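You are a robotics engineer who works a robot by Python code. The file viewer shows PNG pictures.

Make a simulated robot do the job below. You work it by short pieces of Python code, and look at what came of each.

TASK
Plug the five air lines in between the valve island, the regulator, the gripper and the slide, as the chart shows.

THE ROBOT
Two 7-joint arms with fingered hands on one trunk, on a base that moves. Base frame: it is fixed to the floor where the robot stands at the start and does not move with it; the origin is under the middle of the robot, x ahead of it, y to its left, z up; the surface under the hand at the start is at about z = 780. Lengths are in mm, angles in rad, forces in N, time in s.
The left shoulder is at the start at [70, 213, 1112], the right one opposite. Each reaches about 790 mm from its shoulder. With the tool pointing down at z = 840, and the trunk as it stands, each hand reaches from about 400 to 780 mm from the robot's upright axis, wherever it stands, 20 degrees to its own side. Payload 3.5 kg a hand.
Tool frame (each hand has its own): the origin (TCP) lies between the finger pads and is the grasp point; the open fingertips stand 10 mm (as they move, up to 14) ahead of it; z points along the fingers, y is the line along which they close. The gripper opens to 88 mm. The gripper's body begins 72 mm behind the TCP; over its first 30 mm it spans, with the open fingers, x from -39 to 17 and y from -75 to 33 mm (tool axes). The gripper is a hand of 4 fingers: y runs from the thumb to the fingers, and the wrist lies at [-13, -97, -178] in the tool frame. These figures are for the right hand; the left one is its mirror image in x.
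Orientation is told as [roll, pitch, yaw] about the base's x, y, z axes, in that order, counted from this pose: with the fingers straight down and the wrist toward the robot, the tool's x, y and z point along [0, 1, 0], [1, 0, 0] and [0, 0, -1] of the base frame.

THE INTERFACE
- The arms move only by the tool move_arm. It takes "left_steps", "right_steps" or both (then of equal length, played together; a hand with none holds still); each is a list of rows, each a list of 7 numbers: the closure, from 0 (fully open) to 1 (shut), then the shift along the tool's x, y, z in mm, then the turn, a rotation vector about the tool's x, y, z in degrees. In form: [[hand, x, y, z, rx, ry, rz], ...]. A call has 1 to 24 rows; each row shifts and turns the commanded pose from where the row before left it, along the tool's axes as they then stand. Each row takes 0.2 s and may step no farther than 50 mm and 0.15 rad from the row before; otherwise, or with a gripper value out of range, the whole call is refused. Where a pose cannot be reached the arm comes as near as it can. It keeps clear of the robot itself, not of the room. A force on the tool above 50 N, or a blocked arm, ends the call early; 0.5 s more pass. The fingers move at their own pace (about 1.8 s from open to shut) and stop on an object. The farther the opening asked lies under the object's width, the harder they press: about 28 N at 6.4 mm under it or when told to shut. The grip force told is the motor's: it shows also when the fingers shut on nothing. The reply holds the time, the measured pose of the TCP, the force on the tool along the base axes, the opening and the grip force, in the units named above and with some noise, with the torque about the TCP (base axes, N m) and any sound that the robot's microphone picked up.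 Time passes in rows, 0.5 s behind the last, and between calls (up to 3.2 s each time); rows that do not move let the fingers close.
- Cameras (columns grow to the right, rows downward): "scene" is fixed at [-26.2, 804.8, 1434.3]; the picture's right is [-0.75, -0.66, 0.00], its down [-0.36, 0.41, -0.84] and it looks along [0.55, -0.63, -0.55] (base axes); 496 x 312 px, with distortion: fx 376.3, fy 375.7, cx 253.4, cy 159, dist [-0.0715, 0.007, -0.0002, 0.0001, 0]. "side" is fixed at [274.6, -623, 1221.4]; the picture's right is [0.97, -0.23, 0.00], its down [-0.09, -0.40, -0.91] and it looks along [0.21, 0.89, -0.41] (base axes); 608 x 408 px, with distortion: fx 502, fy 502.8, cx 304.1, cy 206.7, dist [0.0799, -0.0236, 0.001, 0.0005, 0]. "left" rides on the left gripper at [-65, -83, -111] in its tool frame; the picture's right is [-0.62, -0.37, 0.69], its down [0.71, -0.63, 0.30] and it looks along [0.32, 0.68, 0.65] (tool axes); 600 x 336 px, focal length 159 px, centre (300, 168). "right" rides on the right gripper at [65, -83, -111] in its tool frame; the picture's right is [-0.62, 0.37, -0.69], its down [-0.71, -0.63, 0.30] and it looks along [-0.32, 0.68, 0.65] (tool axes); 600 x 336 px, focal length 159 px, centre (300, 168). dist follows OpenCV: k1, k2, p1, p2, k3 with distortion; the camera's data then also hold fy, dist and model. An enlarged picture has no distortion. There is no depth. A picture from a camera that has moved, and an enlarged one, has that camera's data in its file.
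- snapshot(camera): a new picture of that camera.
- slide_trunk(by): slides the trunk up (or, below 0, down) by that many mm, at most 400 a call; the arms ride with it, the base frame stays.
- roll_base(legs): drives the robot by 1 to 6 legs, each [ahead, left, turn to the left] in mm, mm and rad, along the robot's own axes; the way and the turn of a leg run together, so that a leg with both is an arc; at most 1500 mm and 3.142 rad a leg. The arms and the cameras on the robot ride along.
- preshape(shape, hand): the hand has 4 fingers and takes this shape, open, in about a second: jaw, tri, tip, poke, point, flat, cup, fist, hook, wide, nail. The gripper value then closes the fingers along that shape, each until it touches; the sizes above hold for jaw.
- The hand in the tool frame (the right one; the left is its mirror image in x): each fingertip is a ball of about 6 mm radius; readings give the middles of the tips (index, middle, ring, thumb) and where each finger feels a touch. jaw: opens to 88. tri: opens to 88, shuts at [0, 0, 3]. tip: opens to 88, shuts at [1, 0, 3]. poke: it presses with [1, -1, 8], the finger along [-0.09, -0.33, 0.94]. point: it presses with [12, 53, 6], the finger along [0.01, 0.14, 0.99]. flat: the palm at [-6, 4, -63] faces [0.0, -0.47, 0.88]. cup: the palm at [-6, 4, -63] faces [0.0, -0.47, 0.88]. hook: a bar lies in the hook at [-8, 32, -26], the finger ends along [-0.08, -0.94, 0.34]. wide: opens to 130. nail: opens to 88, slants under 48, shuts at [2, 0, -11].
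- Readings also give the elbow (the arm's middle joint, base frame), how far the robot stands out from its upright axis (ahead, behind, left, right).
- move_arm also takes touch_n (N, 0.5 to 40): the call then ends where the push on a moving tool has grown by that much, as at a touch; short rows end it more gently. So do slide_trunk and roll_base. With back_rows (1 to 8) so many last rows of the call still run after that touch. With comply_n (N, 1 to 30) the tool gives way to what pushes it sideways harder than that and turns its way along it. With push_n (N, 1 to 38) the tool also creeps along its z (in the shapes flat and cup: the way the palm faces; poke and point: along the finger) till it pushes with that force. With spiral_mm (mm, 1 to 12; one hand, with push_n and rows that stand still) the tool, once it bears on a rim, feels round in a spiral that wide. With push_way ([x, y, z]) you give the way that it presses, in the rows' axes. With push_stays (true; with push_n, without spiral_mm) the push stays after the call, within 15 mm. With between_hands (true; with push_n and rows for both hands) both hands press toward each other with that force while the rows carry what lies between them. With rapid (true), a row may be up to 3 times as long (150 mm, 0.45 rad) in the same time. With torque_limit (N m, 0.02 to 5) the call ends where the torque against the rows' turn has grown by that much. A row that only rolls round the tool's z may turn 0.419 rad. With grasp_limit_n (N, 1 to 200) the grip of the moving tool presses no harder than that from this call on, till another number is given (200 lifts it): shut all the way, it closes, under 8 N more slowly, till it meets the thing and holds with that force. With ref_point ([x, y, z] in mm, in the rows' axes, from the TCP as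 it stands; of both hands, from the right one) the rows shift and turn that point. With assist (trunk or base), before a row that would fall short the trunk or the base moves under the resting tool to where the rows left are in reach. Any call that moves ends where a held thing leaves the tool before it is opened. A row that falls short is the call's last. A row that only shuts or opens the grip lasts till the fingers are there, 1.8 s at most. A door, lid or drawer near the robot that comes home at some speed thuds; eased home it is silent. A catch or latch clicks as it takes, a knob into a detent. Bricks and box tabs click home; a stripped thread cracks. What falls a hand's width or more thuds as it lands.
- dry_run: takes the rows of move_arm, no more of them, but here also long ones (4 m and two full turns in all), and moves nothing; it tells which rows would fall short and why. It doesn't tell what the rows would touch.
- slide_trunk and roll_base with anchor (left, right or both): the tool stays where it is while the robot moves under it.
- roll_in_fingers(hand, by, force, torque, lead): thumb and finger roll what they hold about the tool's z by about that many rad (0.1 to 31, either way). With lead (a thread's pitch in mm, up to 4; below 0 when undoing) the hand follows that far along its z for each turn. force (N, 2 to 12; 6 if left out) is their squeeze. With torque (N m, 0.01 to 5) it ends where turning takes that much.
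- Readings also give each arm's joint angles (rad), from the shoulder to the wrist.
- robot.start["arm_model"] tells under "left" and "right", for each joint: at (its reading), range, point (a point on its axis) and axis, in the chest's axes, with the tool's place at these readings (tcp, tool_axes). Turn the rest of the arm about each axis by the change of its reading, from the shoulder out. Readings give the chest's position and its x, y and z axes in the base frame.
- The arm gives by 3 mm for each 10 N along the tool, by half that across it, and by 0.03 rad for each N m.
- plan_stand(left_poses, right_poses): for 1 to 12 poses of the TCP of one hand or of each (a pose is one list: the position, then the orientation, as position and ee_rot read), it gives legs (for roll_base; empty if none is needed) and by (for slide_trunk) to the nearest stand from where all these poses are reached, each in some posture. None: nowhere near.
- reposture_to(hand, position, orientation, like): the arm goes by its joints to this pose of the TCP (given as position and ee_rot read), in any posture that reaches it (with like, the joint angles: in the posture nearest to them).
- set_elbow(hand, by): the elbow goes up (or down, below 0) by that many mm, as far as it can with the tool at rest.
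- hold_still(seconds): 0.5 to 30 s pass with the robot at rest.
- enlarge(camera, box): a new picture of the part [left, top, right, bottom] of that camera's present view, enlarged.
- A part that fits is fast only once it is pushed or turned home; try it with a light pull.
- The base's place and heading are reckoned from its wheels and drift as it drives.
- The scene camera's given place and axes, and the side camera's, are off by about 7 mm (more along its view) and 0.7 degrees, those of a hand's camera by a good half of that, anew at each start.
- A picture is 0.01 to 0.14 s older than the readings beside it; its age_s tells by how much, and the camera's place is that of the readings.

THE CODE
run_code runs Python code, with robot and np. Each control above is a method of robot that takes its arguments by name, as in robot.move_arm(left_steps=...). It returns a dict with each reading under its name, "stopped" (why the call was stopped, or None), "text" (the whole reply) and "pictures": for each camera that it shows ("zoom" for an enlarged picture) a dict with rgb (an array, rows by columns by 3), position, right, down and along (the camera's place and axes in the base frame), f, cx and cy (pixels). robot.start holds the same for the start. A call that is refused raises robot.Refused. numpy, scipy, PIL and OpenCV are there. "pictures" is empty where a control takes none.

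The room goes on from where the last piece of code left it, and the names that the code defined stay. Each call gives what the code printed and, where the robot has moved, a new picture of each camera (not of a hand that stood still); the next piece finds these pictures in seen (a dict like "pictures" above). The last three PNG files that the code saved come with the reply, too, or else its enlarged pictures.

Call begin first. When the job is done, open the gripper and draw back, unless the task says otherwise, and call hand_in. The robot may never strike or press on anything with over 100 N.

Request:
begin()

```text
The code runs in /workdir/runs/start0.
time: 0.0
left_position: [378.1, 415.5, 1074.5]
left_ee_rot: [-0.001, 0.001, -0.001]
left_wrist_force: [-0.7, -0.7, -0.4]
left_moment: [-0.02, -0.03, -0.02]
left_grip_width: 87.5
left_grasp_force: 0.1
left_shape: jaw
left_fingertips: [[-4.6, 49.1, 2.0], [9.5, 50.1, 3.6], [23.3, 50.5, 0.6], [-0.1, -49.7, -0.1]]
left_joint angles: [2.958, -0.009, -1.058, 2.128, -0.775, -0.394, -0.513]
left_elbow: [141.3, 234.6, 1400.1]
right_position: [559.5, -42.2, 1125.3]
right_ee_rot: [0.0, 0.003, 0.001]
right_wrist_force: [-0.1, 0.8, 0.6]
right_moment: [-0.02, 0.02, -0.01]
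right_grip_width: 87.7
right_grasp_force: 0.1
right_shape: jaw
right_fingertips: [[5.3, 48.8, 1.5], [-9.1, 50.4, 2.4], [-23.3, 49.5, 0.1], [-0.4, -50.1, 0.7]]
right_joint angles: [2.644, 0.024, 0.756, 1.468, 0.803, -0.499, -0.108]
right_elbow: [228.9, -201.0, 1362.2]
trunk travel left (down, up): [-675.0, 165.0]
robot x, y, heading: [-0.1, 3.3, 0.001]
stands out: [624.0, 265.0, 477.0, 278.0]
chest position: [3.8, 0.8, 1111.2]
chest axes: [[1.0, 0.0, -0.0025], [0.0, 1.0, -0.001], [0.0025, 0.001, 1.0]]
at 0 s; pictures: scene, right, left, side
```

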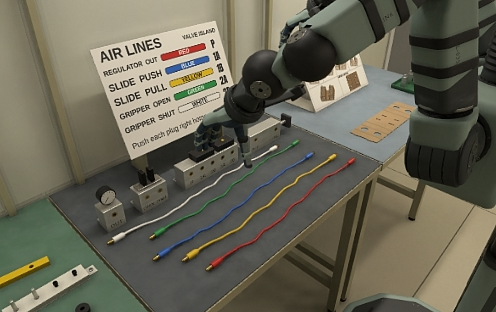

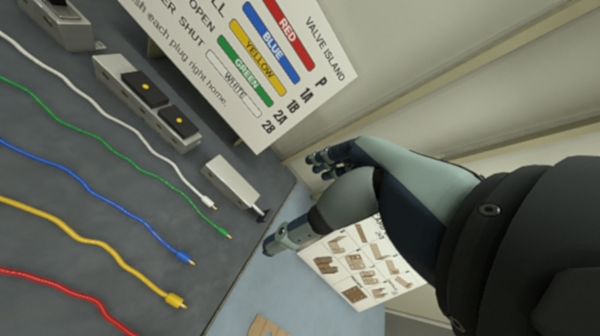

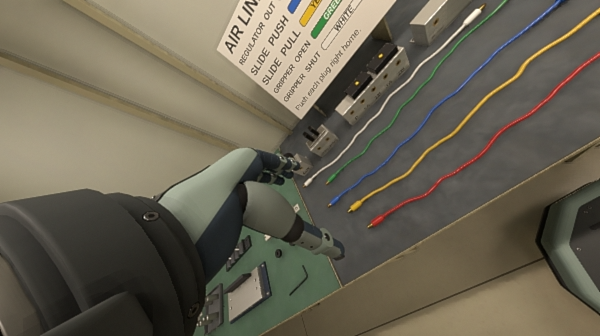

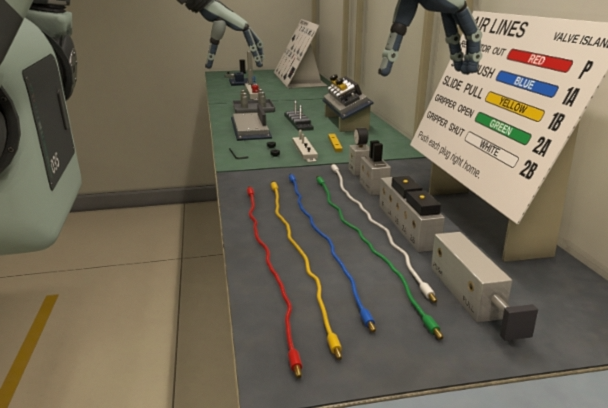

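```python
from PIL import Image
import cv2
def save(p,name,scale=1):
    im=Image.fromarray(p['rgb'] if isinstance(p,dict) else p)
    if scale!=1: im=im.resize((int(im.width*scale),int(im.height*scale)),Image.LANCZOS)
    im.save(name)
print(robot.start.keys())
for k,p in robot.start['pictures'].items():
    print(k,{a:b for a,b in p.items() if a!='rgb'})
print(robot.start['arm_model'])
r=robot.enlarge(camera='scene',box=[80,20,250,170]); save(r['pictures']['zoom'],'a.png')
print({a:b for a,b in r['pictures']['zoom'].items() if a!='rgb'}, r['pictures']['zoom']['rgb'].shape)
r=robot.enlarge(camera='scene',box=[85,150,215,250]); save(r['pictures']['zoom'],'b.png')
r=robot.enlarge(camera='side',box=[330,110,560,360]); save(r['pictures']['zoom'],'c.png')
```

```text
dict_keys(['stopped', 'text', 'time', 'left_position', 'left_ee_rot', 'left_wrist_force', 'left_moment', 'left_grip_width', 'left_grasp_force', 'left_shape', 'left_fingertips', 'left_joint angles', 'left_elbow', 'right_position', 'right_ee_rot', 'right_wrist_force', 'right_moment', 'right_grip_width', 'right_grasp_force', 'right_shape', 'right_fingertips', 'right_joint angles', 'right_elbow', 'trunk travel left (down, up)', 'robot x, y, heading', 'stands out', 'chest position', 'chest axes', 'pictures', 'arm_model'])
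scene {'position': array([ -26.2,  804.8, 1434.3]), 'right': array([-0.7515, -0.6597,  0.    ]), 'down': array([-0.3607,  0.4109, -0.8373]), 'along': array([ 0.5524, -0.6292, -0.5467]), 'f': 376.3, 'cx': 253.4, 'cy': 159.0, 'fy': 375.7, 'dist': array([-0.0715,  0.007 , -0.0002,  0.0001,  0.    ]), 'model': 'radial', 'age_s': 0.037}
right {'position': array([ 476.5,   23.6, 1237.3]), 'right': array([ 0.3694, -0.6192,  0.6928]), 'down': array([-0.6302, -0.7149, -0.303 ]), 'along': array([ 0.6829, -0.3247, -0.6543]), 'f': 158.8, 'cx': 300.0, 'cy': 168.0, 'age_s': 0.029}
left {'position': array([ 294.8,  349. , 1185.1]), 'right': array([-0.3695, -0.6208, -0.6914]), 'down': array([-0.6303,  0.7142, -0.3043]), 'along': array([ 0.6827,  0.3233, -0.6552]), 'f': 158.8, 'cx': 300.0, 'cy': 168.0, 'age_s': 0.014}
side {'position': array([ 274.6, -623. , 1221.4]), 'right': array([ 0.9728, -0.2318,  0.    ]), 'down': array([-0.0943, -0.3956, -0.9136]), 'along': array([ 0.2117,  0.8887, -0.4067]), 'f': 502.0, 'cx': 304.1, 'cy': 206.7, 'fy': 502.8, 'dist': array([ 0.0799, -0.0236,  0.001 ,  0.0005,  0.    ]), 'model': 'radial', 'age_s': 0.046}
{'left': {'at': [2.95763, -0.00838, -1.05819, 2.12686, -0.77562, -0.39375, -0.5126], 'range': [[-1.15192, 2.96706], [-0.40143, 2.56563], [-2.56563, 2.56563], [0.03491, 2.51327], [-1.46608, 1.46608], [-2.00713, 2.00713], [-3.00197, 3.00197]], 'point': [[67.3, 144.3, 0.5], [67.3, 211.8, 0.5], [83.3, 210.9, 87.6], [134.5, 234.2, 288.4], [216.3, 412.4, 181.2], [275.9, 426.0, 142.6], [309.2, 426.1, 98.8]], 'axis': [[0.0, -1.0, -0.001], [-0.9836, -0.0002, 0.1805], [-0.1805, 0.0094, -0.9835], [-0.8564, 0.4903, 0.1619], [0.4087, 0.4521, 0.7928], [0.3905, -0.8718, 0.2958], [-0.605, -0.0008, 0.7963]], 'slides': [False, False, False, False, False, False, False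], 'tcp': [373.5, 413.6, -34.8], 'tool_axes': [[0.0, 1.0, 0.001], [1.0, 0.0, 0.0039], [0.0039, 0.001, -1.0]]}, 'right': {'at': [2.64452, 0.02374, 0.75625, 1.46782, 0.80303, -0.49934, -0.10734], 'range': [[-1.15192, 2.96706], [-0.40143, 2.56563], [-2.56563, 2.56563], [0.03491, 2.51327], [-1.46608, 1.46608], [-2.00713, 2.00713], [-3.00197, 3.00197]], 'point': [[67.3, -146.5, 0.2], [67.3, -214.0, 0.1], [109.3, -216.2, 78.0], [226.0, -201.5, 250.2], [391.4, -53.5, 223.7], [457.2, -57.1, 194.0], [490.5, -57.1, 150.2]], 'axis': [[0.0, -1.0, -0.001], [0.8802, 0.0005, -0.4747], [0.4745, -0.0247, 0.8799], [-0.5957, 0.7269, 0.3417], [-0.4055, 0.095, -0.9092], [-0.0852, -0.9942, -0.066], [0.6049, 0.001, -0.7963]], 'slides': [False, False, False, False, False, False, False], 'tcp': [554.8, -44.3, 16.6], 'tool_axes': [[-0.0002, 1.0, 0.0012], [1.0, 0.0002, 0.0038], [0.0038, 0.0012, -1.0]]}}
{'position': array([ -26.2,  804.8, 1434.3]), 'right': array([-0.7515, -0.6597,  0.    ]), 'down': array([-0.3607,  0.4109, -0.8373]), 'along': array([ 0.5524, -0.6292, -0.5467]), 'f': 761.6, 'cx': 431.4, 'cy': 288.8, 'age_s': 0.037} (312, 496, 3)
at 0 s; pictures: a.png, b.png, c.png
```

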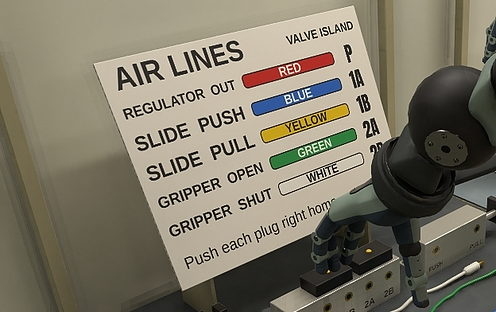

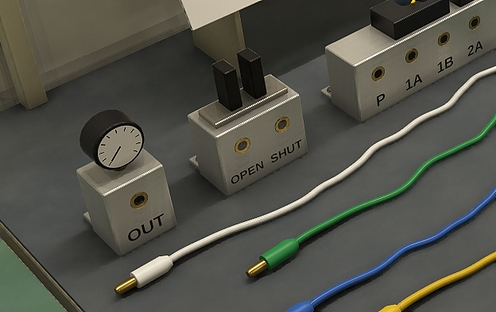

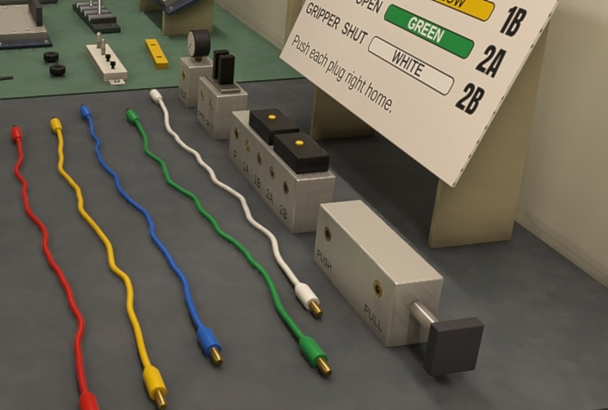

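```python
from scipy.spatial.transform import Rotation as Rot
from PIL import ImageDraw
np.set_printoptions(precision=2,suppress=True,linewidth=160)
def ray(p,u,v):
    fy=p.get('fy',p['f'])
    x=(u-p['cx'])/p['f']; y=(v-p['cy'])/fy
    if 'dist' in p and p['dist'] is not None:
        K=np.array([[p['f'],0,p['cx']],[0,fy,p['cy']],[0,0,1]])
        x,y=cv2.undistortPoints(np.array([[[u,v]]],float),K,np.array(p['dist']))[0,0]
    d=np.array(p['right'])*x+np.array(p['down'])*y+np.array(p['along'])
    return np.array(p['position'],float),d/np.linalg.norm(d)
def onplane(p,u,v,val,ax=2):
    o,d=ray(p,u,v); return o+d*(val-o[ax])/d[ax]
def proj(p,X):
    X=np.array(X,float)-p['position']
    z=X@p['along']; x=X@p['right']/z; y=X@p['down']/z
    if 'dist' in p and p['dist'] is not None:
        k1,k2,p1,p2,k3=p['dist']; r2=x*x+y*y
        s=1+k1*r2+k2*r2*r2+k3*r2**3
        x,y=x*s+2*p1*x*y+p2*(r2+2*x*x), y*s+p1*(r2+2*y*y)+2*p2*x*y
    return np.array([p['cx']+p['f']*x,p['cy']+p.get('fy',p['f'])*y]).T
def tri(rays):
    A=np.zeros((3,3));b=np.zeros(3)
    for o,d in rays:
        M=np.eye(3)-np.outer(d,d);A+=M;b+=M@o
    X=np.linalg.solve(A,b)
    return X,[float(np.linalg.norm((np.eye(3)-np.outer(d,d))@(X-o))) for o,d in rays]
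Z={}
def zoom(cam,box,name,scale=1):
    p=robot.enlarge(camera=cam,box=[float(b) for b in box])['pictures']['zoom']; Z[name]=p; save(p,name+'.png',scale); return p
zoom('scene',[165,120,295,200],'s1',2)
zoom('scene',[85,170,230,280],'s2',2)
zoom('scene',[240,115,370,195],'s3',2)
```

```text
at 0 s; pictures: s1.png, s2.png, s3.png
```

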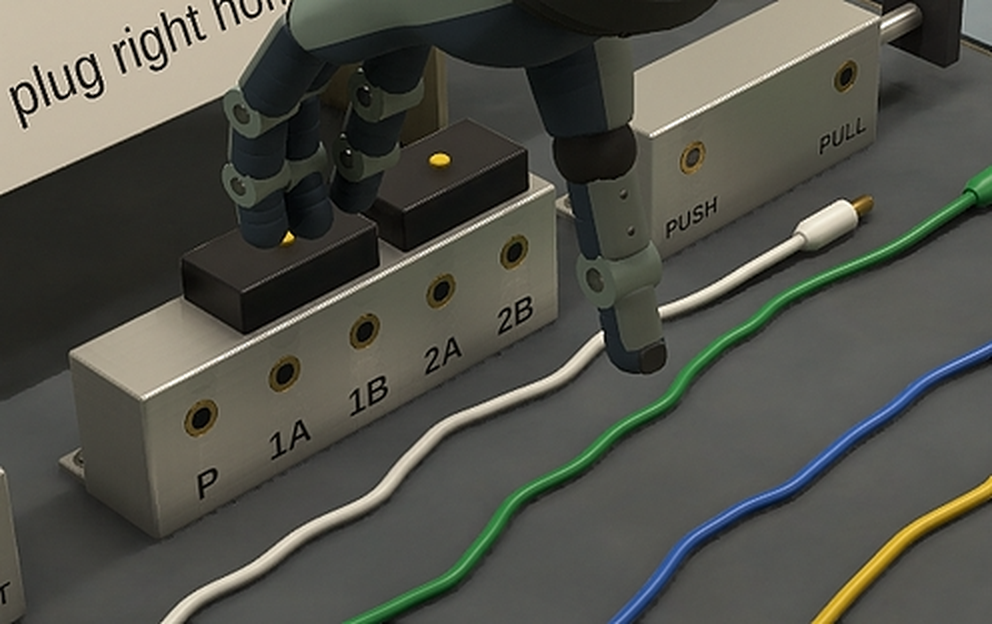

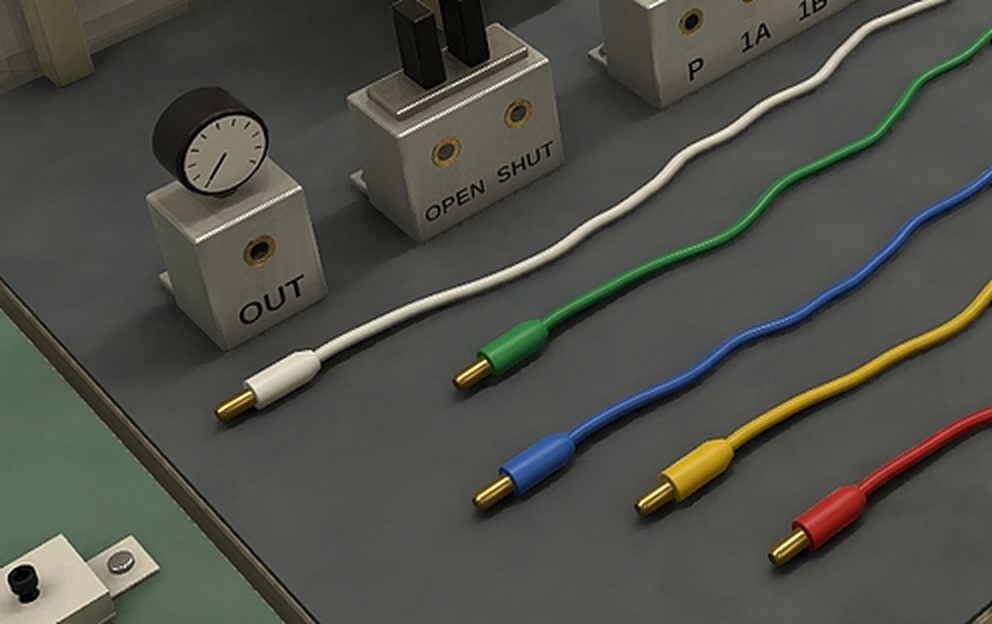

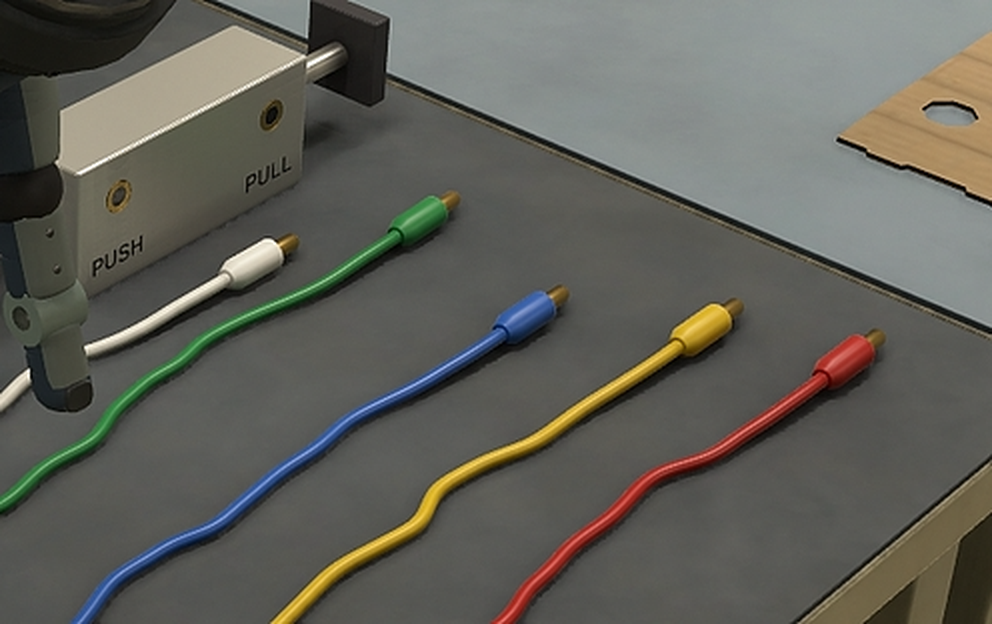

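```python
zoom('side',[270,270,470,400],'d1',2)
zoom('side',[235,120,415,240],'d2',2)
zoom('side',[370,170,550,350],'d3',2)
```

```text
at 0 s; pictures: d1.png, d2.png, d3.png
```

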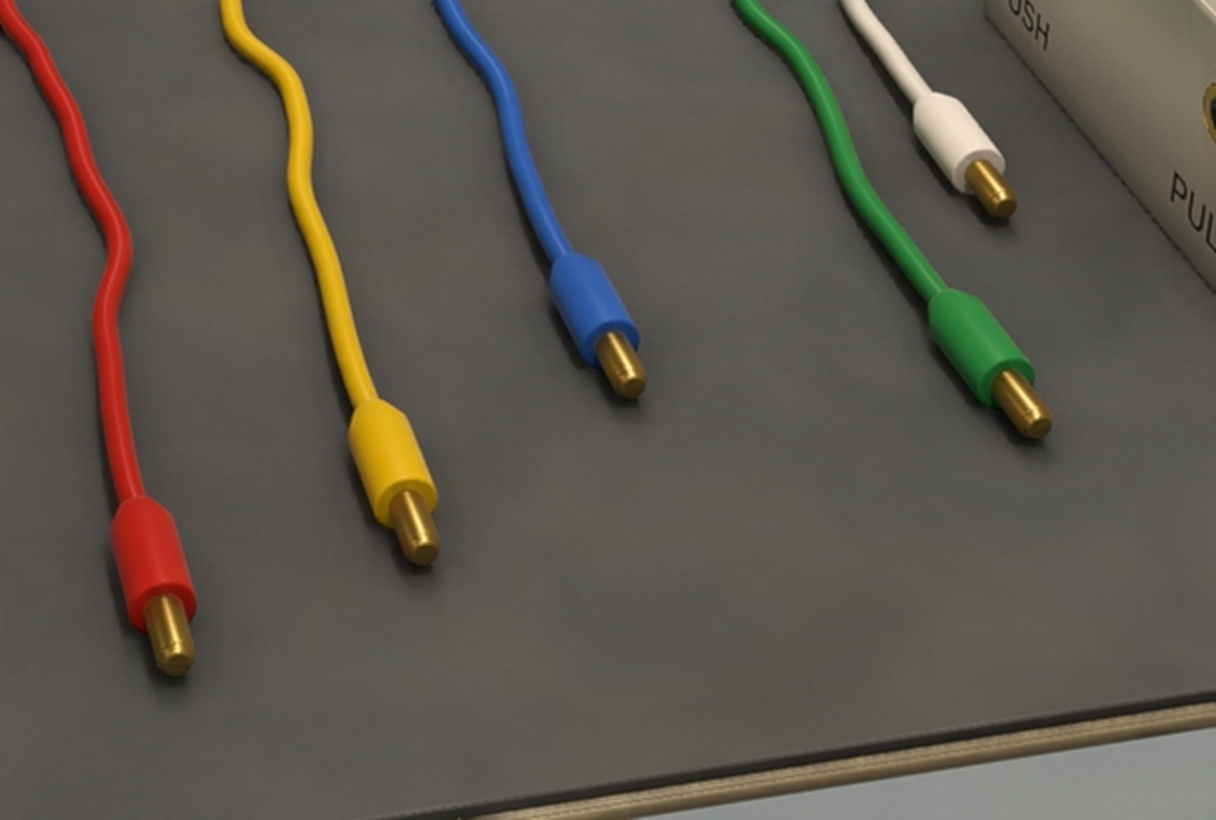

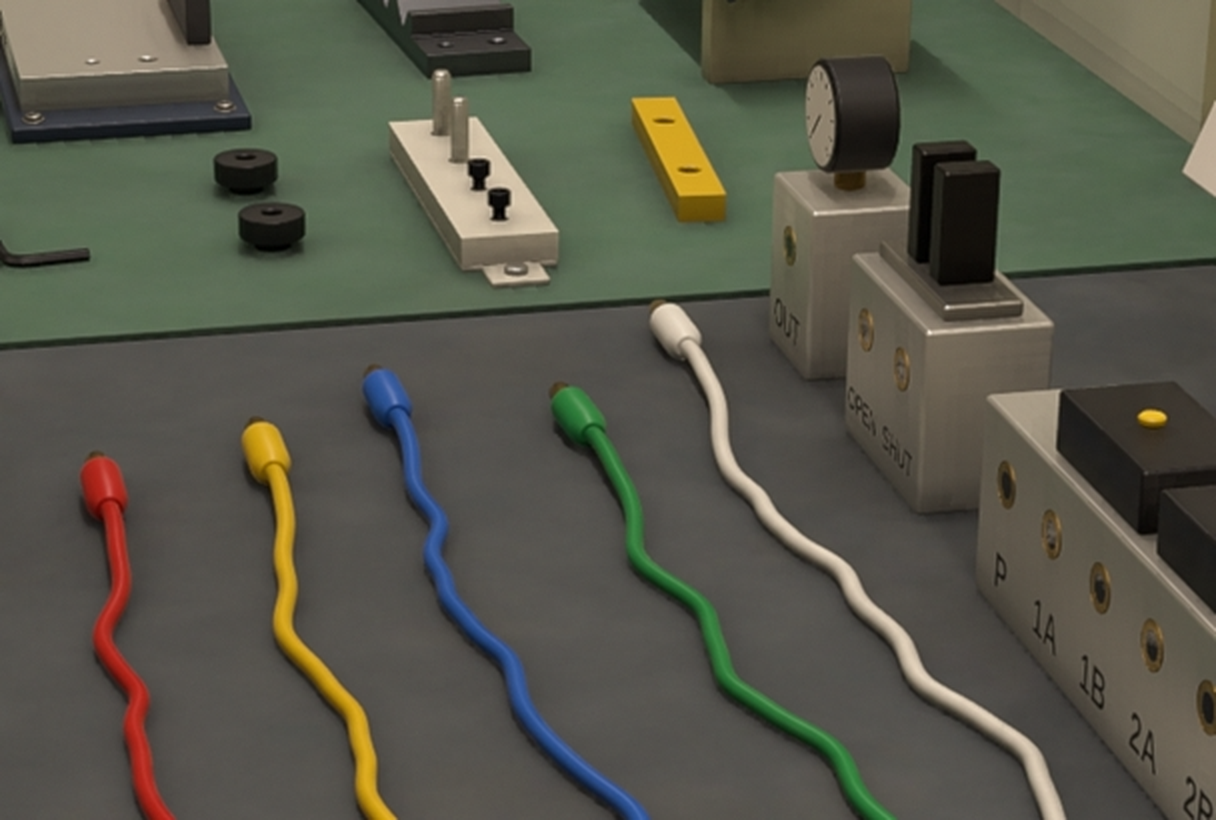

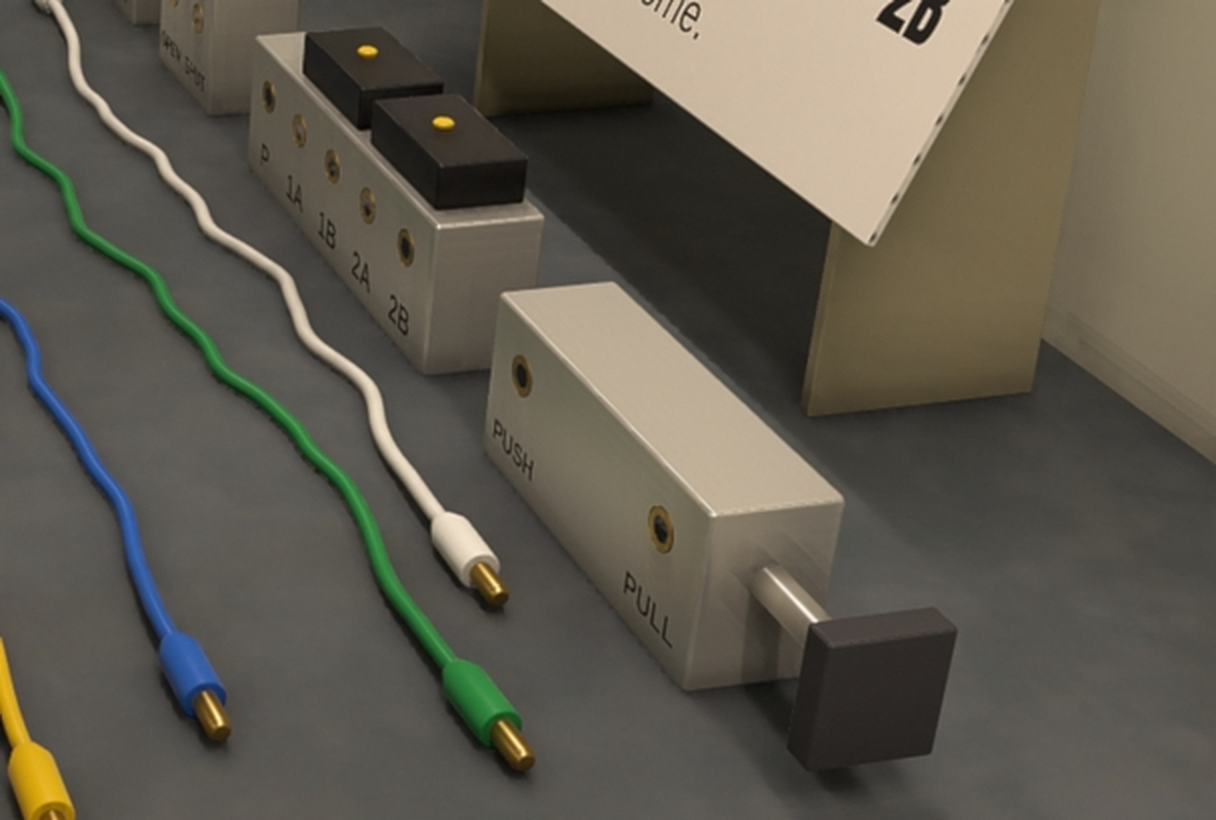

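```python
def R2(n,u,v,s=2): return ray(Z[n],u/s,v/s)
obs={
'P':[('s1',201,417),('d2',1006,484)],
'1A':[('s1',284,373),('d2',1051,534)],
'1B':[('s1',364,331),('d2',1099,587)],
'2A':[('s1',440,291),('d2',1152,644)],
'2B':[('s1',513,251),('d3',405,246)],
'PUSH':[('s1',692,158),('d3',521,375)],
'PULL':[('s1',845,76),('d3',660,529)],
'OUT':[('s2',259,250),('d2',790,245)],
'OPEN':[('s2',445,151),('d2',865,329)],
'SHUT':[('s2',517,113),('d2',902,368)],
'wR':[('s3',296,240),('d1',1003,206)],
'gR':[('s3',456,198),('d1',1039,426)],
'bR':[('s3',565,291),('d1',633,384)],
'yR':[('s3',739,304),('d1',425,553)],
'rR':[('s3',881,335),('d1',176,662)],
'wRb':[('s3',226,277),('d1',922,97)],
'gRb':[('s3',395,237),('d1',938,295)],
'bRb':[('s3',501,334),('d1',563,258)],
'yRb':[('s3',678,346),('d1',367,405)],
'rRb':[('s3',822,379),('d1',133,501)],
'wLb':[('s2',318,356),('d2',689,347)],
'gLb':[('s2',548,325),('d2',593,433)],
'bLb':[('s2',573,438),('d2',399,416)],
'yLb':[('s2',732,443),('d2',274,469)],
'rLb':[('s2',864,490),('d2',110,508)],
'isl_c1':[('s1',160,537),('d2',978,585)],
'isl_t1':[('s1',147,394),('d2',989,399)],
'isl_t2':[('s1',554,185),('d3',438,223)],
'isl_c2':[('s1',556,320),('d3',425,373)],
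'sl_t2':[('s3',304,56),('d3',713,515)],
'sl_c2':[('s3',301,181),('d3',686,689)],
}
T0={}
for k,o in obs.items():
    X,e=tri([R2(*a) for a in o]); T0[k]=X; print(k,X,np.round(e,1))
for k,(u,v) in dict(w=(220,414),g=(458,383),b=(478,504),y=(640,510),r=(774,559)).items():
    print(k,onplane(Z['s2'],u/2,v/2,787))
```

```text
P [661.85 280.3  828.19] [3. 3.]
1A [660.52 241.   827.91] [3. 3.]
1B [658.99 201.63 827.77] [2.9 2.9]
2A [657.82 162.27 827.5 ] [2.7 2.7]
2B [656.41 122.79 827.8 ] [2.8 2.8]
PUSH [652.67  18.78 826.72] [2.5 2.5]
PULL [649.45 -80.64 826.12] [2.7 2.7]
OUT [670.78 516.84 828.9 ] [3.3 3.3]
OPEN [667.08 423.55 828.79] [3.4 3.4]
SHUT [666.   384.06 828.55] [3.1 3.1]
wR [612.15 -53.65 788.62] [2.7 2.7]
gR [ 581.88 -131.39  787.52] [2.7 2.7]
bR [500.44 -97.09 787.95] [3.2 3.2]
yR [ 439.59 -138.49  786.93] [3.8 3.8]
rR [ 382.55 -157.28  786.6 ] [4.2 4.2]
wRb [613.02  -6.58 790.86] [3.1 3.1]
gRb [580.6  -83.73 789.01] [2.9 2.9]
bRb [500.58 -49.61 789.16] [3.3 3.3]
yRb [440.56 -91.11 788.65] [3.7 3.7]
rRb [ 383.83 -109.8   788.02] [4. 4.]
wLb [633.92 519.14 791.3 ] [3.5 3.5]
gLb [575.36 441.52 791.32] [3. 3.]
bLb [514.09 475.6  790.55] [3.5 3.5]
yLb [461.89 434.44 791.34] [3.6 3.6]
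rLb [403.61 415.54 790.26] [3.8 3.8]
isl_c1 [664.49 302.64 784.51] [3.3 3.3]
isl_t1 [663.44 301.48 848.42] [3.4 3.4]
isl_t2 [656.47  98.88 848.25] [2.1 2.1]
isl_c2 [657.53  98.67 783.24] [2. 2.]
sl_t2 [ 650.33 -104.4   845.85] [2.6 2.6]
sl_c2 [ 650.03 -105.37  782.25] [1.9 1.9]
w [644.5 562.8 787. ]
g [584.01 485.69 787.  ]
b [521.93 520.51 787.  ]
y [470.49 479.49 787.  ]
r [411.83 460.84 787.  ]
at 0 s; pictures: none, as the robot has not moved
```

```python
import time,datetime
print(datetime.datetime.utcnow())
for sh in ['tip','nail','tri']:
    r=robot.preshape(shape=sh,hand='right'); print(sh,r['right_fingertips'],r['right_grip_width'])
    for c in [0.6,0.82]:
        r=robot.move_arm(right_steps=[[c,0,0,0,0,0,0]]); print(c,r['right_fingertips'],r['right_grip_width'])
    zoom('side',[360,0,500,100],'h_'+sh,1)
    r=robot.move_arm(right_steps=[[0,0,0,0,0,0,0]]) if sh!='tri' else r
print(r['text'])
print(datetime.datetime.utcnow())
```

```text
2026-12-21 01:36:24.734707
tip [[0.6, 48.7, 2.7], [-6.7, -3.2, -34.2], [-21.4, -6.6, -42.8], [-0.4, -50.1, 0.7]] 88.1
0.6 [[0.2, 22.1, 2.8], [-6.7, -2.9, -39.6], [-20.6, -6.0, -46.7], [0.5, -24.6, 3.6]] 34.3
0.82 [[3.5, 4.9, 0.7], [-6.9, -3.8, -40.7], [-21.3, -5.3, -48.5], [1.4, -4.7, 0.1]] 13.7
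nail [[0.2, 46.9, 3.5], [-6.7, -2.9, -40.4], [-21.5, -5.8, -45.4], [-0.3, -49.7, 0.5]] 84.1
0.6 [[0.6, 22.6, -11.0], [-5.9, -2.7, -39.4], [-21.5, -5.8, -45.4], [1.0, -24.0, -12.0]] 35.9
0.82 [[3.5, 12.7, -10.3], [-7.4, -2.8, -39.9], [-20.9, -5.6, -46.6], [2.7, -12.9, -12.0]] 14.0
tri [[7.3, 49.7, 1.4], [-8.1, 45.2, 2.5], [-20.9, -5.6, -46.6], [0.0, -49.7, 0.9]] 78.4
0.6 [[6.9, 24.7, 3.1], [-6.7, 23.6, 3.4], [-20.9, -5.6, -46.6], [-0.6, -25.1, 2.1]] 36.0
0.82 [[6.9, 11.0, 3.6], [-6.7, 10.8, 2.0], [-20.9, -5.6, -46.6], [-0.4, -7.8, 0.9]] 14.5
time: 19.9
left_position: [377.7, 415.3, 1074.5]
left_ee_rot: [-0.001, 0.001, -0.001]
left_wrist_force: [-0.3, 0.3, -0.4]
left_mean force: [-0.08, -0.06, -0.03]
left_moment: [0.02, -0.03, 0.0]
left_grip_width: 87.5
left_grasp_force: 0.1
left_shape: jaw
left_fingertips: [[-4.6, 49.1, 2.0], [9.5, 50.1, 3.6], [23.3, 50.5, 0.6], [-0.1, -49.7, -0.1]]
left_joint angles: [2.958, -0.009, -1.058, 2.128, -0.777, -0.396, -0.511]
left_elbow: [136.5, 233.4, 1399.6]
right_position: [559.6, -44.4, 1125.6]
right_ee_rot: [-0.002, 0.003, 0.001]
right_wrist_force: [-0.8, 0.4, 0.8]
right_mean force: [0.03, 0.0, 0.06]
right_moment: [0.01, 0.01, -0.01]
right_grip_width: 14.5
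right_grasp_force: 0.0
right_shape: tri
right_fingertips: [[6.9, 11.0, 3.6], [-6.7, 10.8, 2.0], [-20.9, -5.6, -46.6], [-0.4, -7.8, 0.9]]
right_joint angles: [2.649, 0.026, 0.756, 1.473, 0.805, -0.501, -0.108]
right_elbow: [227.5, -201.9, 1361.0]
right joints allow a turn about the tool's z of: [0.524, -1.745]
trunk travel left (down, up): [-675.0, 165.0]
robot x, y, heading: [-0.1, 3.3, 0.001]
stands out: [605.0, 265.0, 477.0, 278.0]
chest position: [3.8, 0.8, 1111.2]
chest axes: [[1.0, 0.0, -0.0024], [0.0, 1.0, -0.001], [0.0024, 0.001, 1.0]]
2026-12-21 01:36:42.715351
at 20 s; pictures: scene, right, side, h_tip.png, h_nail.png, h_tri.png
```

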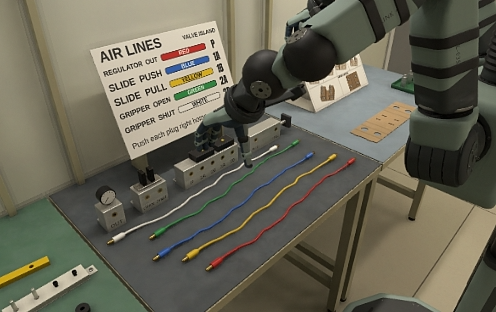

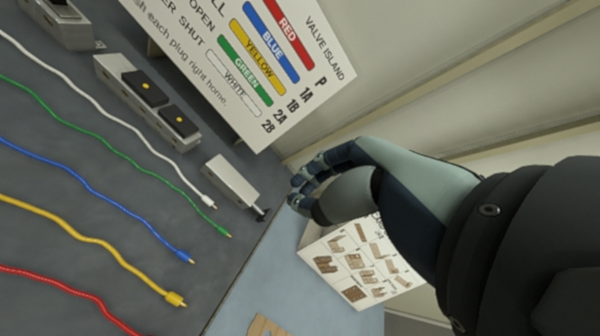

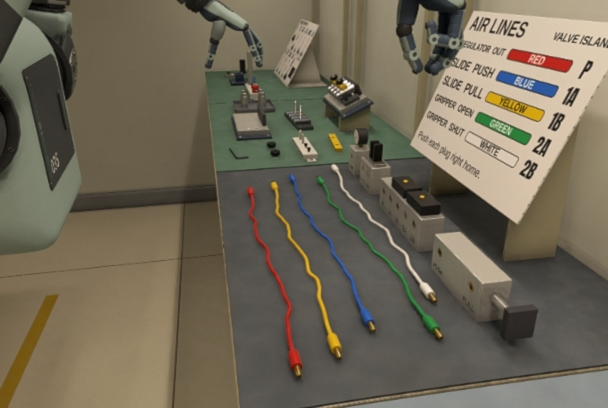

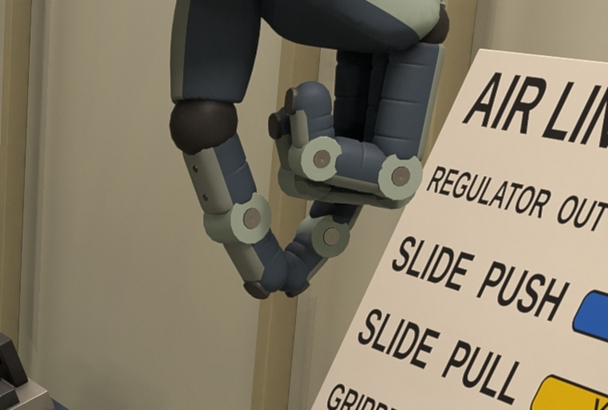

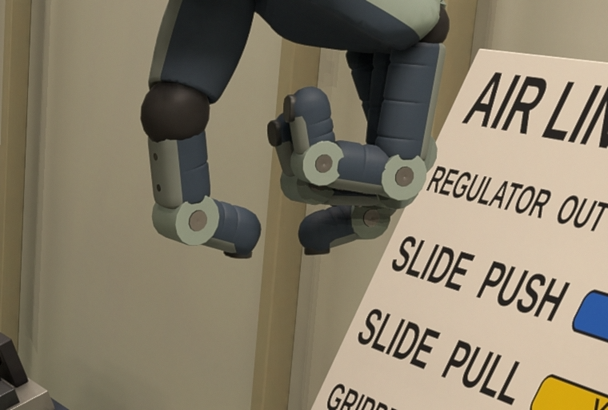

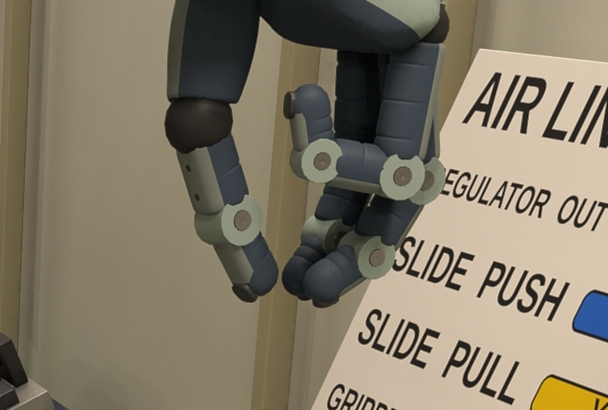

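```python
from scipy.optimize import least_squares
AM=robot.start['arm_model']
R0=np.array([[0,1,0],[1,0,0],[0,0,-1.]]).T
def rpy2R(e): return Rot.from_euler('xyz',e).as_matrix()@R0
def R2rpy(R): return Rot.from_matrix(R@R0.T).as_euler('xyz')
def fk(h,q,pts=False):
    m=AM[h]; R=np.eye(3); t=np.zeros(3); P=[]
    for i in range(7):
        a=np.array(m['axis'][i]);a=a/np.linalg.norm(a); p=np.array(m['point'][i])
        P.append(R@p+t)
        Ri=Rot.from_rotvec(a*(q[i]-m['at'][i])).as_matrix()
        t=R@(p-Ri@p)+t; R=R@Ri
    out=(R@np.array(m['tcp'])+t, R@np.array(m['tool_axes']).T)
    return out+(np.array(P),) if pts else out
def ik(h,pos,R,chest,q0=None,w=2.0):
    m=AM[h]; lo,hi=np.array(m['range']).T
    q0=np.clip(np.array(m['at'] if q0 is None else q0),lo+1e-3,hi-1e-3); mid=(lo+hi)/2
    def f(q):
        p,Rr=fk(h,q)
        return np.r_[p+chest-pos,200*Rot.from_matrix(R.T@Rr).as_rotvec(),w*((q-mid)/(hi-lo)*2)**3]
    s=least_squares(f,q0,bounds=(lo,hi)); return s.x,np.linalg.norm(s.fun[:6]),np.min(np.minimum(s.x-lo,hi-s.x))
def Rplug(h,yaw,lean,flip=False):
    # plug points along horizontal direction yaw; ring side leads (unless flip); lean>0: wrist leans back from the plug tip
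    d=np.array([np.cos(yaw),np.sin(yaw),0]); dn=np.array([0,0,-1.])
    z=np.cos(lean)*dn+np.sin(lean)*d; f=np.cos(lean)*d-np.sin(lean)*dn
    s=(-1 if h=='right' else 1)*(-1 if flip else 1)
    x=s*f; y=np.cross(z,x); return np.array([x,y,z]).T
print(Rplug('right',-np.pi/2,0),Rplug('left',np.pi/2,0))
for cz in [1111,1200,1270]:
  chest=np.array([4,200,cz]); print('chest',cz)
  for lean in [0,0.4]:
    print(' lean',lean)
    for nm,pos,yaw in [('wR',[612,-20,790],-1.6),('rR',[383,-125,790],-1.6),('2B',[636,123,828],0),('P',[640,280,828],0),('PULL',[630,-80,828],0)]:
        q,e,mg=ik('right',np.array(pos),Rplug('right',yaw,lean),chest)
        print('  ',nm,q,round(e,1),round(mg,2),fk('right',q,True)[2][3]+chest)
# chart corners
for a in [[(177.5/2*0+0,0)]]: pass
p=robot.start['pictures']
for nm,s,d in [('chart bl',(130,160),(410,143)),('chart tr',(214,22),(612,20))]:
    print(nm,tri([ray(p['scene'],*s),ray(p['side'],*d)]))
```

```text
[[-0.  1.  0.]
 [ 1.  0.  0.]
 [-0.  0. -1.]] [[ 0.  1.  0.]
 [ 1. -0.  0.]
 [ 0.  0. -1.]]
chest 1111
 lean 0
   wR [ 1.8   0.55  0.82  1.48  0.59  0.29 -0.62] 0.0 0.88 [ 331.16 -151.04 1150.74]
   rR [ 1.7   1.55  1.02  2.32  0.66  0.67 -1.09] 0.0 0.19 [ 104.59 -308.38 1099.95]
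   2B [ 1.55  0.06  0.63  0.42 -0.05 -1.18 -1.58] 0.1 0.38 [ 366.42  -14.56 1083.22]
   P [ 1.47 -0.27  0.62  0.2  -0.   -1.06 -1.42] 22.2 0.13 [ 347.5    80.46 1059.47]
   PULL [ 1.47  0.33  0.64  0.2  -0.   -1.46 -1.9 ] 8.1 0.17 [ 351.96  -94.67 1060.17]
 lean 0.4
   wR [ 1.83  0.2   0.66  1.38  0.87  0.34 -0.45] 0.0 0.59 [ 360.06  -55.98 1163.41]
   rR [ 2.12  0.39  0.18  2.38  0.78  0.92 -0.01] 0.0 0.13 [ 320.69 -121.4  1230.08]
   2B [ 1.85  0.23  0.47  1.17 -0.2  -0.43 -1.75] 0.0 0.63 [ 357.38  -68.75 1166.23]
   P [ 1.66 -0.07  0.87  0.84  0.23 -0.42 -1.87] 0.0 0.34 [ 364.73   27.45 1118.47]
   PULL [ 1.8   0.5   0.14  0.94 -0.68 -0.7  -1.68] 0.0 0.79 [ 331.88 -151.52 1143.73]
chest 1200
 lean 0
   wR [ 1.53  0.51  0.87  1.29  0.44  0.34 -0.73] 0.0 0.91 [ 338.77 -138.49 1171.17]
   rR [ 1.89  0.59 -0.23  2.11 -0.54  0.76 -0.86] 0.0 0.41 [ 309.43 -183.27 1250.34]
   2B [ 1.32 -0.01  0.66  0.2  -0.   -1.12 -1.73] 13.4 0.16 [ 351.41    5.71 1105.12]
   P [ 1.31 -0.26  0.61  0.2  -0.   -0.89 -1.53] 38.3 0.14 [ 336.92   78.62 1106.63]
   PULL [ 1.32  0.33  0.69  0.2  -0.   -1.29 -1.99] 23.5 0.16 [ 342.11  -90.93 1107.28]
 lean 0.4
   wR [ 1.46  0.29  0.98  1.14  0.84  0.59 -0.77] 0.0 0.62 [ 357.26  -75.86 1152.43]
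   rR [ 1.76  0.49  0.29  2.14  0.73  1.07 -0.16] 0.0 0.37 [ 335.86 -145.63 1223.77]
   2B [ 1.59  0.17  0.43  0.95 -0.3  -0.41 -1.76] 0.0 0.57 [ 364.77  -51.47 1181.48]
   P [ 1.4  -0.19  0.69  0.51  0.04 -0.49 -1.81] 0.1 0.21 [ 349.94   59.68 1130.8 ]
   PULL [ 1.47  0.49  0.35  0.66 -0.62 -0.75 -1.77] 0.0 0.62 [ 332.2  -144.17 1146.61]
chest 1270
 lean 0
   wR [ 1.31  0.43  0.93  1.04  0.33  0.32 -0.84] 0.0 0.83 [ 334.73 -116.84 1181.21]
   rR [ 1.58  0.8   0.12  1.89 -0.43  0.73 -1.03] 0.0 0.63 [ 278.64 -224.25 1243.87]
   2B [ 1.2  -0.01  0.68  0.2  -0.   -0.97 -1.81] 32.5 0.16 [ 338.73    6.54 1143.89]
   P [ 1.2  -0.25  0.62  0.2   0.   -0.75 -1.62] 58.0 0.15 [ 324.83   76.71 1146.15]
   PULL [ 1.2   0.31  0.73  0.2  -0.   -1.14 -2.07] 41.8 0.16 [ 330.97  -86.51 1146.88]
 lean 0.4
   wR [ 1.19  0.27  1.18  0.88  0.64  0.67 -1.1 ] 0.0 0.67 [ 338.3   -66.42 1152.5 ]
   rR [ 1.52  0.52  0.34  1.92  0.49  1.11 -0.41] 0.0 0.6 [ 330.32 -152.61 1230.45]
   2B [ 1.31  0.11  0.51  0.59 -0.3  -0.51 -1.82] 0.0 0.51 [ 350.    -31.99 1170.74]
   P [ 1.15 -0.27  0.67  0.2  -0.   -0.52 -1.9 ] 17.3 0.13 [ 317.1    82.4  1135.35]
   PULL [ 1.13  0.37  0.95  0.22 -0.02 -1.   -2.4 ] 1.4 0.19 [ 321.38  -98.85 1135.47]
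chart bl (array([766.35, 398.01, 888.37]), [1.6079039187440916, 1.6079039187439939])
chart tr (array([ 844.2 ,   -3.95, 1165.39]), [2.1580584916673153, 2.1580584916672034])
at 20 s; pictures: none, as the robot has not moved
```

```python
S={}
def upd(r):
    for k,v in r.items():
        if k not in('pictures',): S[k]=v
    return r
CL={'left':0.0,'right':0.82}
def pose(h): return np.array(S[h+'_position'],float),rpy2R(S[h+'_ee_rot'])
def brief(h):
    print(h,'t',S['time'],'pos',S[h+'_position'],'rot',S[h+'_ee_rot'],'F',S[h+'_wrist_force'],'M',S[h+'_moment'],'w',S[h+'_grip_width'],'gf',S[h+'_grasp_force'],'stop',S['stopped'])
r=upd(robot.roll_base(legs=[[0,197,0]]))
print(r['text'])
```

```text
time: 22.2
left_position: [379.0, 611.8, 1074.4]
left_ee_rot: [-0.001, 0.001, -0.003]
left_wrist_force: [0.6, -0.1, -0.5]
left_moment: [0.0, 0.01, 0.02]
left_grip_width: 87.5
left_grasp_force: 0.1
left_shape: jaw
left_fingertips: [[-4.6, 49.1, 2.0], [9.5, 50.1, 3.6], [23.3, 50.5, 0.6], [-0.1, -49.7, -0.1]]
left_joint angles: [2.958, -0.009, -1.058, 2.128, -0.777, -0.396, -0.511]
left_elbow: [138.4, 432.5, 1400.2]
right_position: [559.5, 153.0, 1126.6]
right_ee_rot: [-0.002, 0.003, -0.001]
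right_wrist_force: [-0.4, -0.6, 0.8]
right_moment: [0.0, 0.0, -0.01]
right_grip_width: 14.7
right_grasp_force: 0.2
right_shape: tri
right_fingertips: [[7.1, 12.5, 4.1], [-7.4, 14.1, 2.9], [-21.0, -6.0, -46.0], [-0.2, -14.3, 2.7]]
right_joint angles: [2.649, 0.026, 0.756, 1.473, 0.805, -0.501, -0.108]
right_elbow: [230.9, -1.5, 1363.1]
trunk travel left (down, up): [-675.0, 165.0]
robot x, y, heading: [2.5, 197.2, 0.002]
stands out: [606.0, 265.0, 477.0, 278.0]
chest position: [3.8, 199.3, 1113.1]
chest axes: [[1.0, -0.0017, -0.0024], [0.0017, 1.0, -0.0013], [0.0024, 0.0013, 1.0]]
at 22 s; pictures: scene, right, left, side
```

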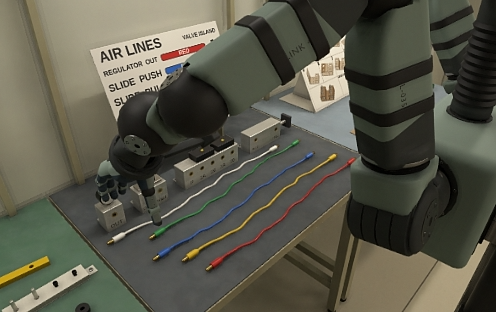

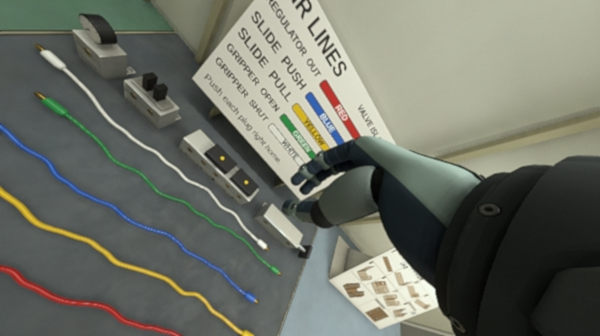

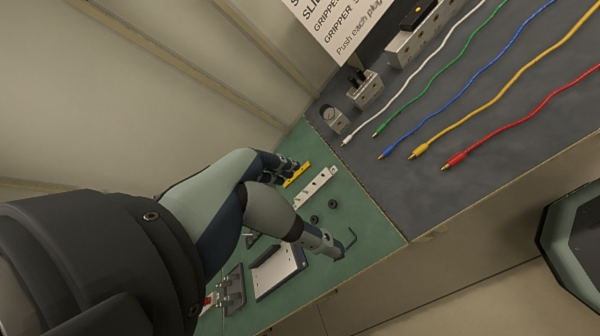

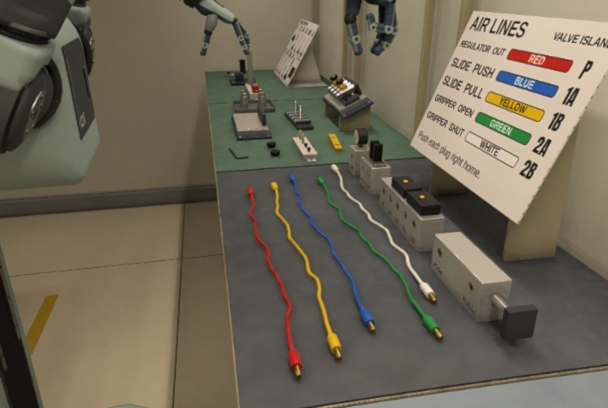

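```python
def rows_to(p0,Rc,p1,R1,c,step=30,ang=0.12,n=None):
    rv=Rot.from_matrix(Rc.T@R1).as_rotvec(); d=np.array(p1,float)-p0
    if n is None: n=max(1,int(np.ceil(np.linalg.norm(d)/step)),int(np.ceil(np.linalg.norm(rv)/ang)))
    rows=[];R=Rc.copy();dR=Rot.from_rotvec(rv/n).as_matrix()
    for i in range(n):
        rows.append([float(c)]+[float(x) for x in R.T@(d/n)]+[float(x) for x in np.degrees(rv/n)]); R=R@dR
    return rows
def mv(h,rows,**kw):
    r=upd(robot.move_arm(**{h+'_steps':rows},**kw)); CL[h]=rows[-1][0]
    if r['stopped']: print('STOPPED:',r['stopped'])
    for l in r['text'].split('\n'):
        if any(w in l.lower() for w in ['sound','click','thud','short','heard','microphone']): print('  >>',l)
    return r
def goto(h,pos=None,R=None,c=None,step=30,ang=0.12,settle=0,**kw):
    p0,Rc=pose(h)
    if pos is None: pos=p0
    if R is None: R=Rc
    if c is None: c=CL[h]
    rows=rows_to(p0,Rc,pos,R,c,step,ang)+[[c,0,0,0,0,0,0]]*settle
    for i in range(0,len(rows),24):
        r=mv(h,rows[i:i+24],**kw)
        if r['stopped']: break
    return r
def dry(h,pos,R):
    p0,Rc=pose(h); rows=rows_to(p0,Rc,pos,R,CL[h])
    print(robot.dry_run(**{h+'_steps':rows[:24]})['text'])
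dry('right',[560,150,960],Rplug('right',0,0.4))
r=goto('right',[560,150,960],Rplug('right',0,0.4)); print(r['text']); print(r['pictures'].keys())
```

```text
every row is in reach
right fingertips at the last pose, as now bent (base frame): [[556.0, 163.0, 953.0], [568.0, 164.0, 959.0], [562.0, 144.0, 1010.0], [562.0, 135.0, 957.0]]
time: 25.5
left_position: [380.6, 611.5, 1074.9]
left_ee_rot: [-0.001, 0.001, -0.003]
left_wrist_force: [0.4, -0.1, -0.4]
left_moment: [0.0, 0.01, 0.03]
left_grip_width: 87.5
left_grasp_force: 0.1
left_shape: jaw
left_fingertips: [[-4.6, 49.1, 2.0], [9.5, 50.1, 3.6], [23.3, 50.5, 0.6], [-0.1, -49.7, -0.1]]
left_joint angles: [2.96, -0.009, -1.059, 2.128, -0.777, -0.396, -0.513]
left_elbow: [138.4, 432.5, 1400.2]
right_position: [559.9, 152.1, 958.6]
right_ee_rot: [-0.403, 0.002, 1.574]
right_wrist_force: [0.4, 1.6, 0.0]
right_moment: [0.01, 0.0, -0.03]
right_grip_width: 14.7
right_grasp_force: 0.1
right_shape: tri
right_fingertips: [[7.1, 12.5, 4.1], [-7.4, 14.1, 2.9], [-21.0, -6.0, -46.0], [-0.2, -14.3, 2.7]]
right_joint angles: [2.328, 0.295, 0.501, 1.691, -0.08, -0.337, -1.623]
right_elbow: [295.0, -88.8, 1291.4]
right joints allow a turn about the tool's z of: [2.618, -1.745]
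trunk travel left (down, up): [-675.0, 165.0]
robot x, y, heading: [2.5, 197.2, 0.002]
stands out: [580.0, 265.0, 477.0, 354.0]
chest position: [3.4, 198.6, 1111.9]
chest axes: [[1.0, -0.0019, -0.0026], [0.0019, 1.0, -0.0007], [0.0026, 0.0007, 1.0]]
dict_keys([])
at 25 s; pictures: scene, right, side
```

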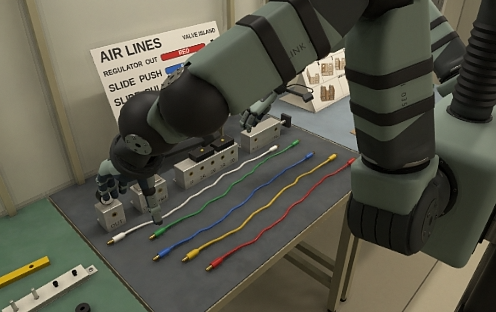

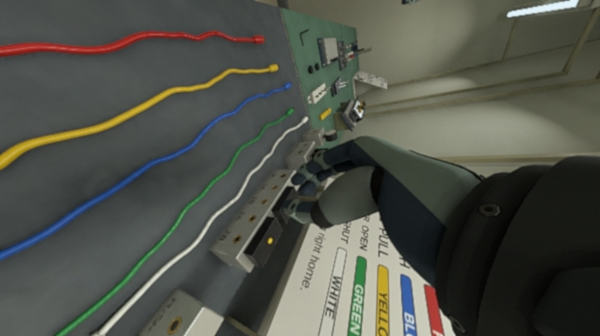

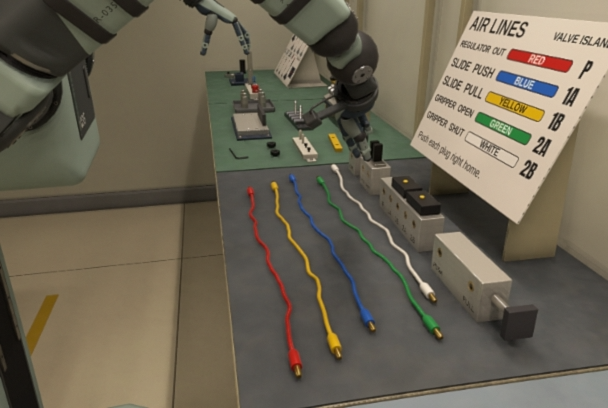

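```python
SZ={'scene':(496,312),'side':(608,408),'left':(600,336),'right':(600,336)}
def snap(cam): 
    r=robot.snapshot(camera=cam); return r['pictures'][cam]
def grab(cam,X,half,p=None):
    p=p or snap(cam); X=np.array(X,float)
    d=X-p['position']; dist=np.linalg.norm(d); d/=dist
    a=np.cross(d,[0,0,1.]); a/=np.linalg.norm(a); b=np.cross(d,a)
    uv=proj(p,[X+half*(s*a+t*b) for s in(-1,1) for t in(-1,1)])
    W,H=SZ[cam]; l,t=uv.min(0); rr,bb=uv.max(0)
    l=max(0,l);t=max(0,t);rr=min(W,rr);bb=min(H,bb)
    if rr-l<4 or bb-t<4: return None
    z=robot.enlarge(camera=cam,box=[float(l),float(t),float(rr),float(bb)])['pictures']['zoom']; z['cam']=cam
    return z
def virt(z,X,half,N=600,up=(0,0,1.),asp=1.0):
    X=np.array(X,float); d=X-z['position']; dist=np.linalg.norm(d); d/=dist
    a=np.cross(d,up); a/=np.linalg.norm(a); b=np.cross(d,a); f=N/2*dist/half; W=int(N*asp)
    v=dict(position=z['position'],right=a,down=b,along=d,f=f,cx=W/2,cy=N/2,cam=z.get('cam'))
    uu,vv=np.meshgrid(np.arange(W)+.5,np.arange(N)+.5)
    P=z['position']+100*(d+((uu-W/2)/f)[...,None]*a+((vv-N/2)/f)[...,None]*b)
    uv=proj(z,P.reshape(-1,3)).reshape(N,W,2).astype(np.float32)-0.5
    v['rgb']=cv2.remap(z['rgb'],uv[...,0],uv[...,1],cv2.INTER_CUBIC); return v
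def rect(z,O,a,b,ha,hb,res=0.1):
    s=np.arange(-ha,ha+1e-6,res);t=np.arange(-hb,hb+1e-6,res); ss,tt=np.meshgrid(s,t)
    P=np.array(O)+ss[...,None]*np.array(a)+tt[...,None]*np.array(b)
    uv=proj(z,P.reshape(-1,3)).reshape(len(t),len(s),2).astype(np.float32)-0.5
    return cv2.remap(z['rgb'],uv[...,0],uv[...,1],cv2.INTER_CUBIC),P
PN=['OUT','OPEN','SHUT','P','1A','1B','2A','2B','PUSH','PULL']
PORT={k:T0[k].copy() for k in PN}
psi=-0.035
def faceaxes(): return np.array([np.cos(psi),np.sin(psi),0]),np.array([np.sin(psi),-np.cos(psi),0]),np.array([0,0,-1.])
def tile(ims,name,cols=5):
    h=max(i.shape[0] for i in ims);w=max(i.shape[1] for i in ims); n=len(ims); cols=min(cols,n); rows=(n+cols-1)//cols
    T=np.zeros((rows*h,cols*w,3),np.uint8)
    for i,im in enumerate(ims): T[(i//cols)*h:(i//cols)*h+im.shape[0],(i%cols)*w:(i%cols)*w+im.shape[1]]=im
    save(T,name)
ims=[]
for cam in ['right','scene','side']:
    p=snap(cam)
    for k in ['1A','1B','2A','2B','PUSH']:
        z=grab(cam,PORT[k],20,p); n,a,b=faceaxes()
        ims.append(rect(z,PORT[k],a,b,18,18,0.15)[0])
tile(ims,'a.png')
```

```text
at 25 s; pictures: a.png
```

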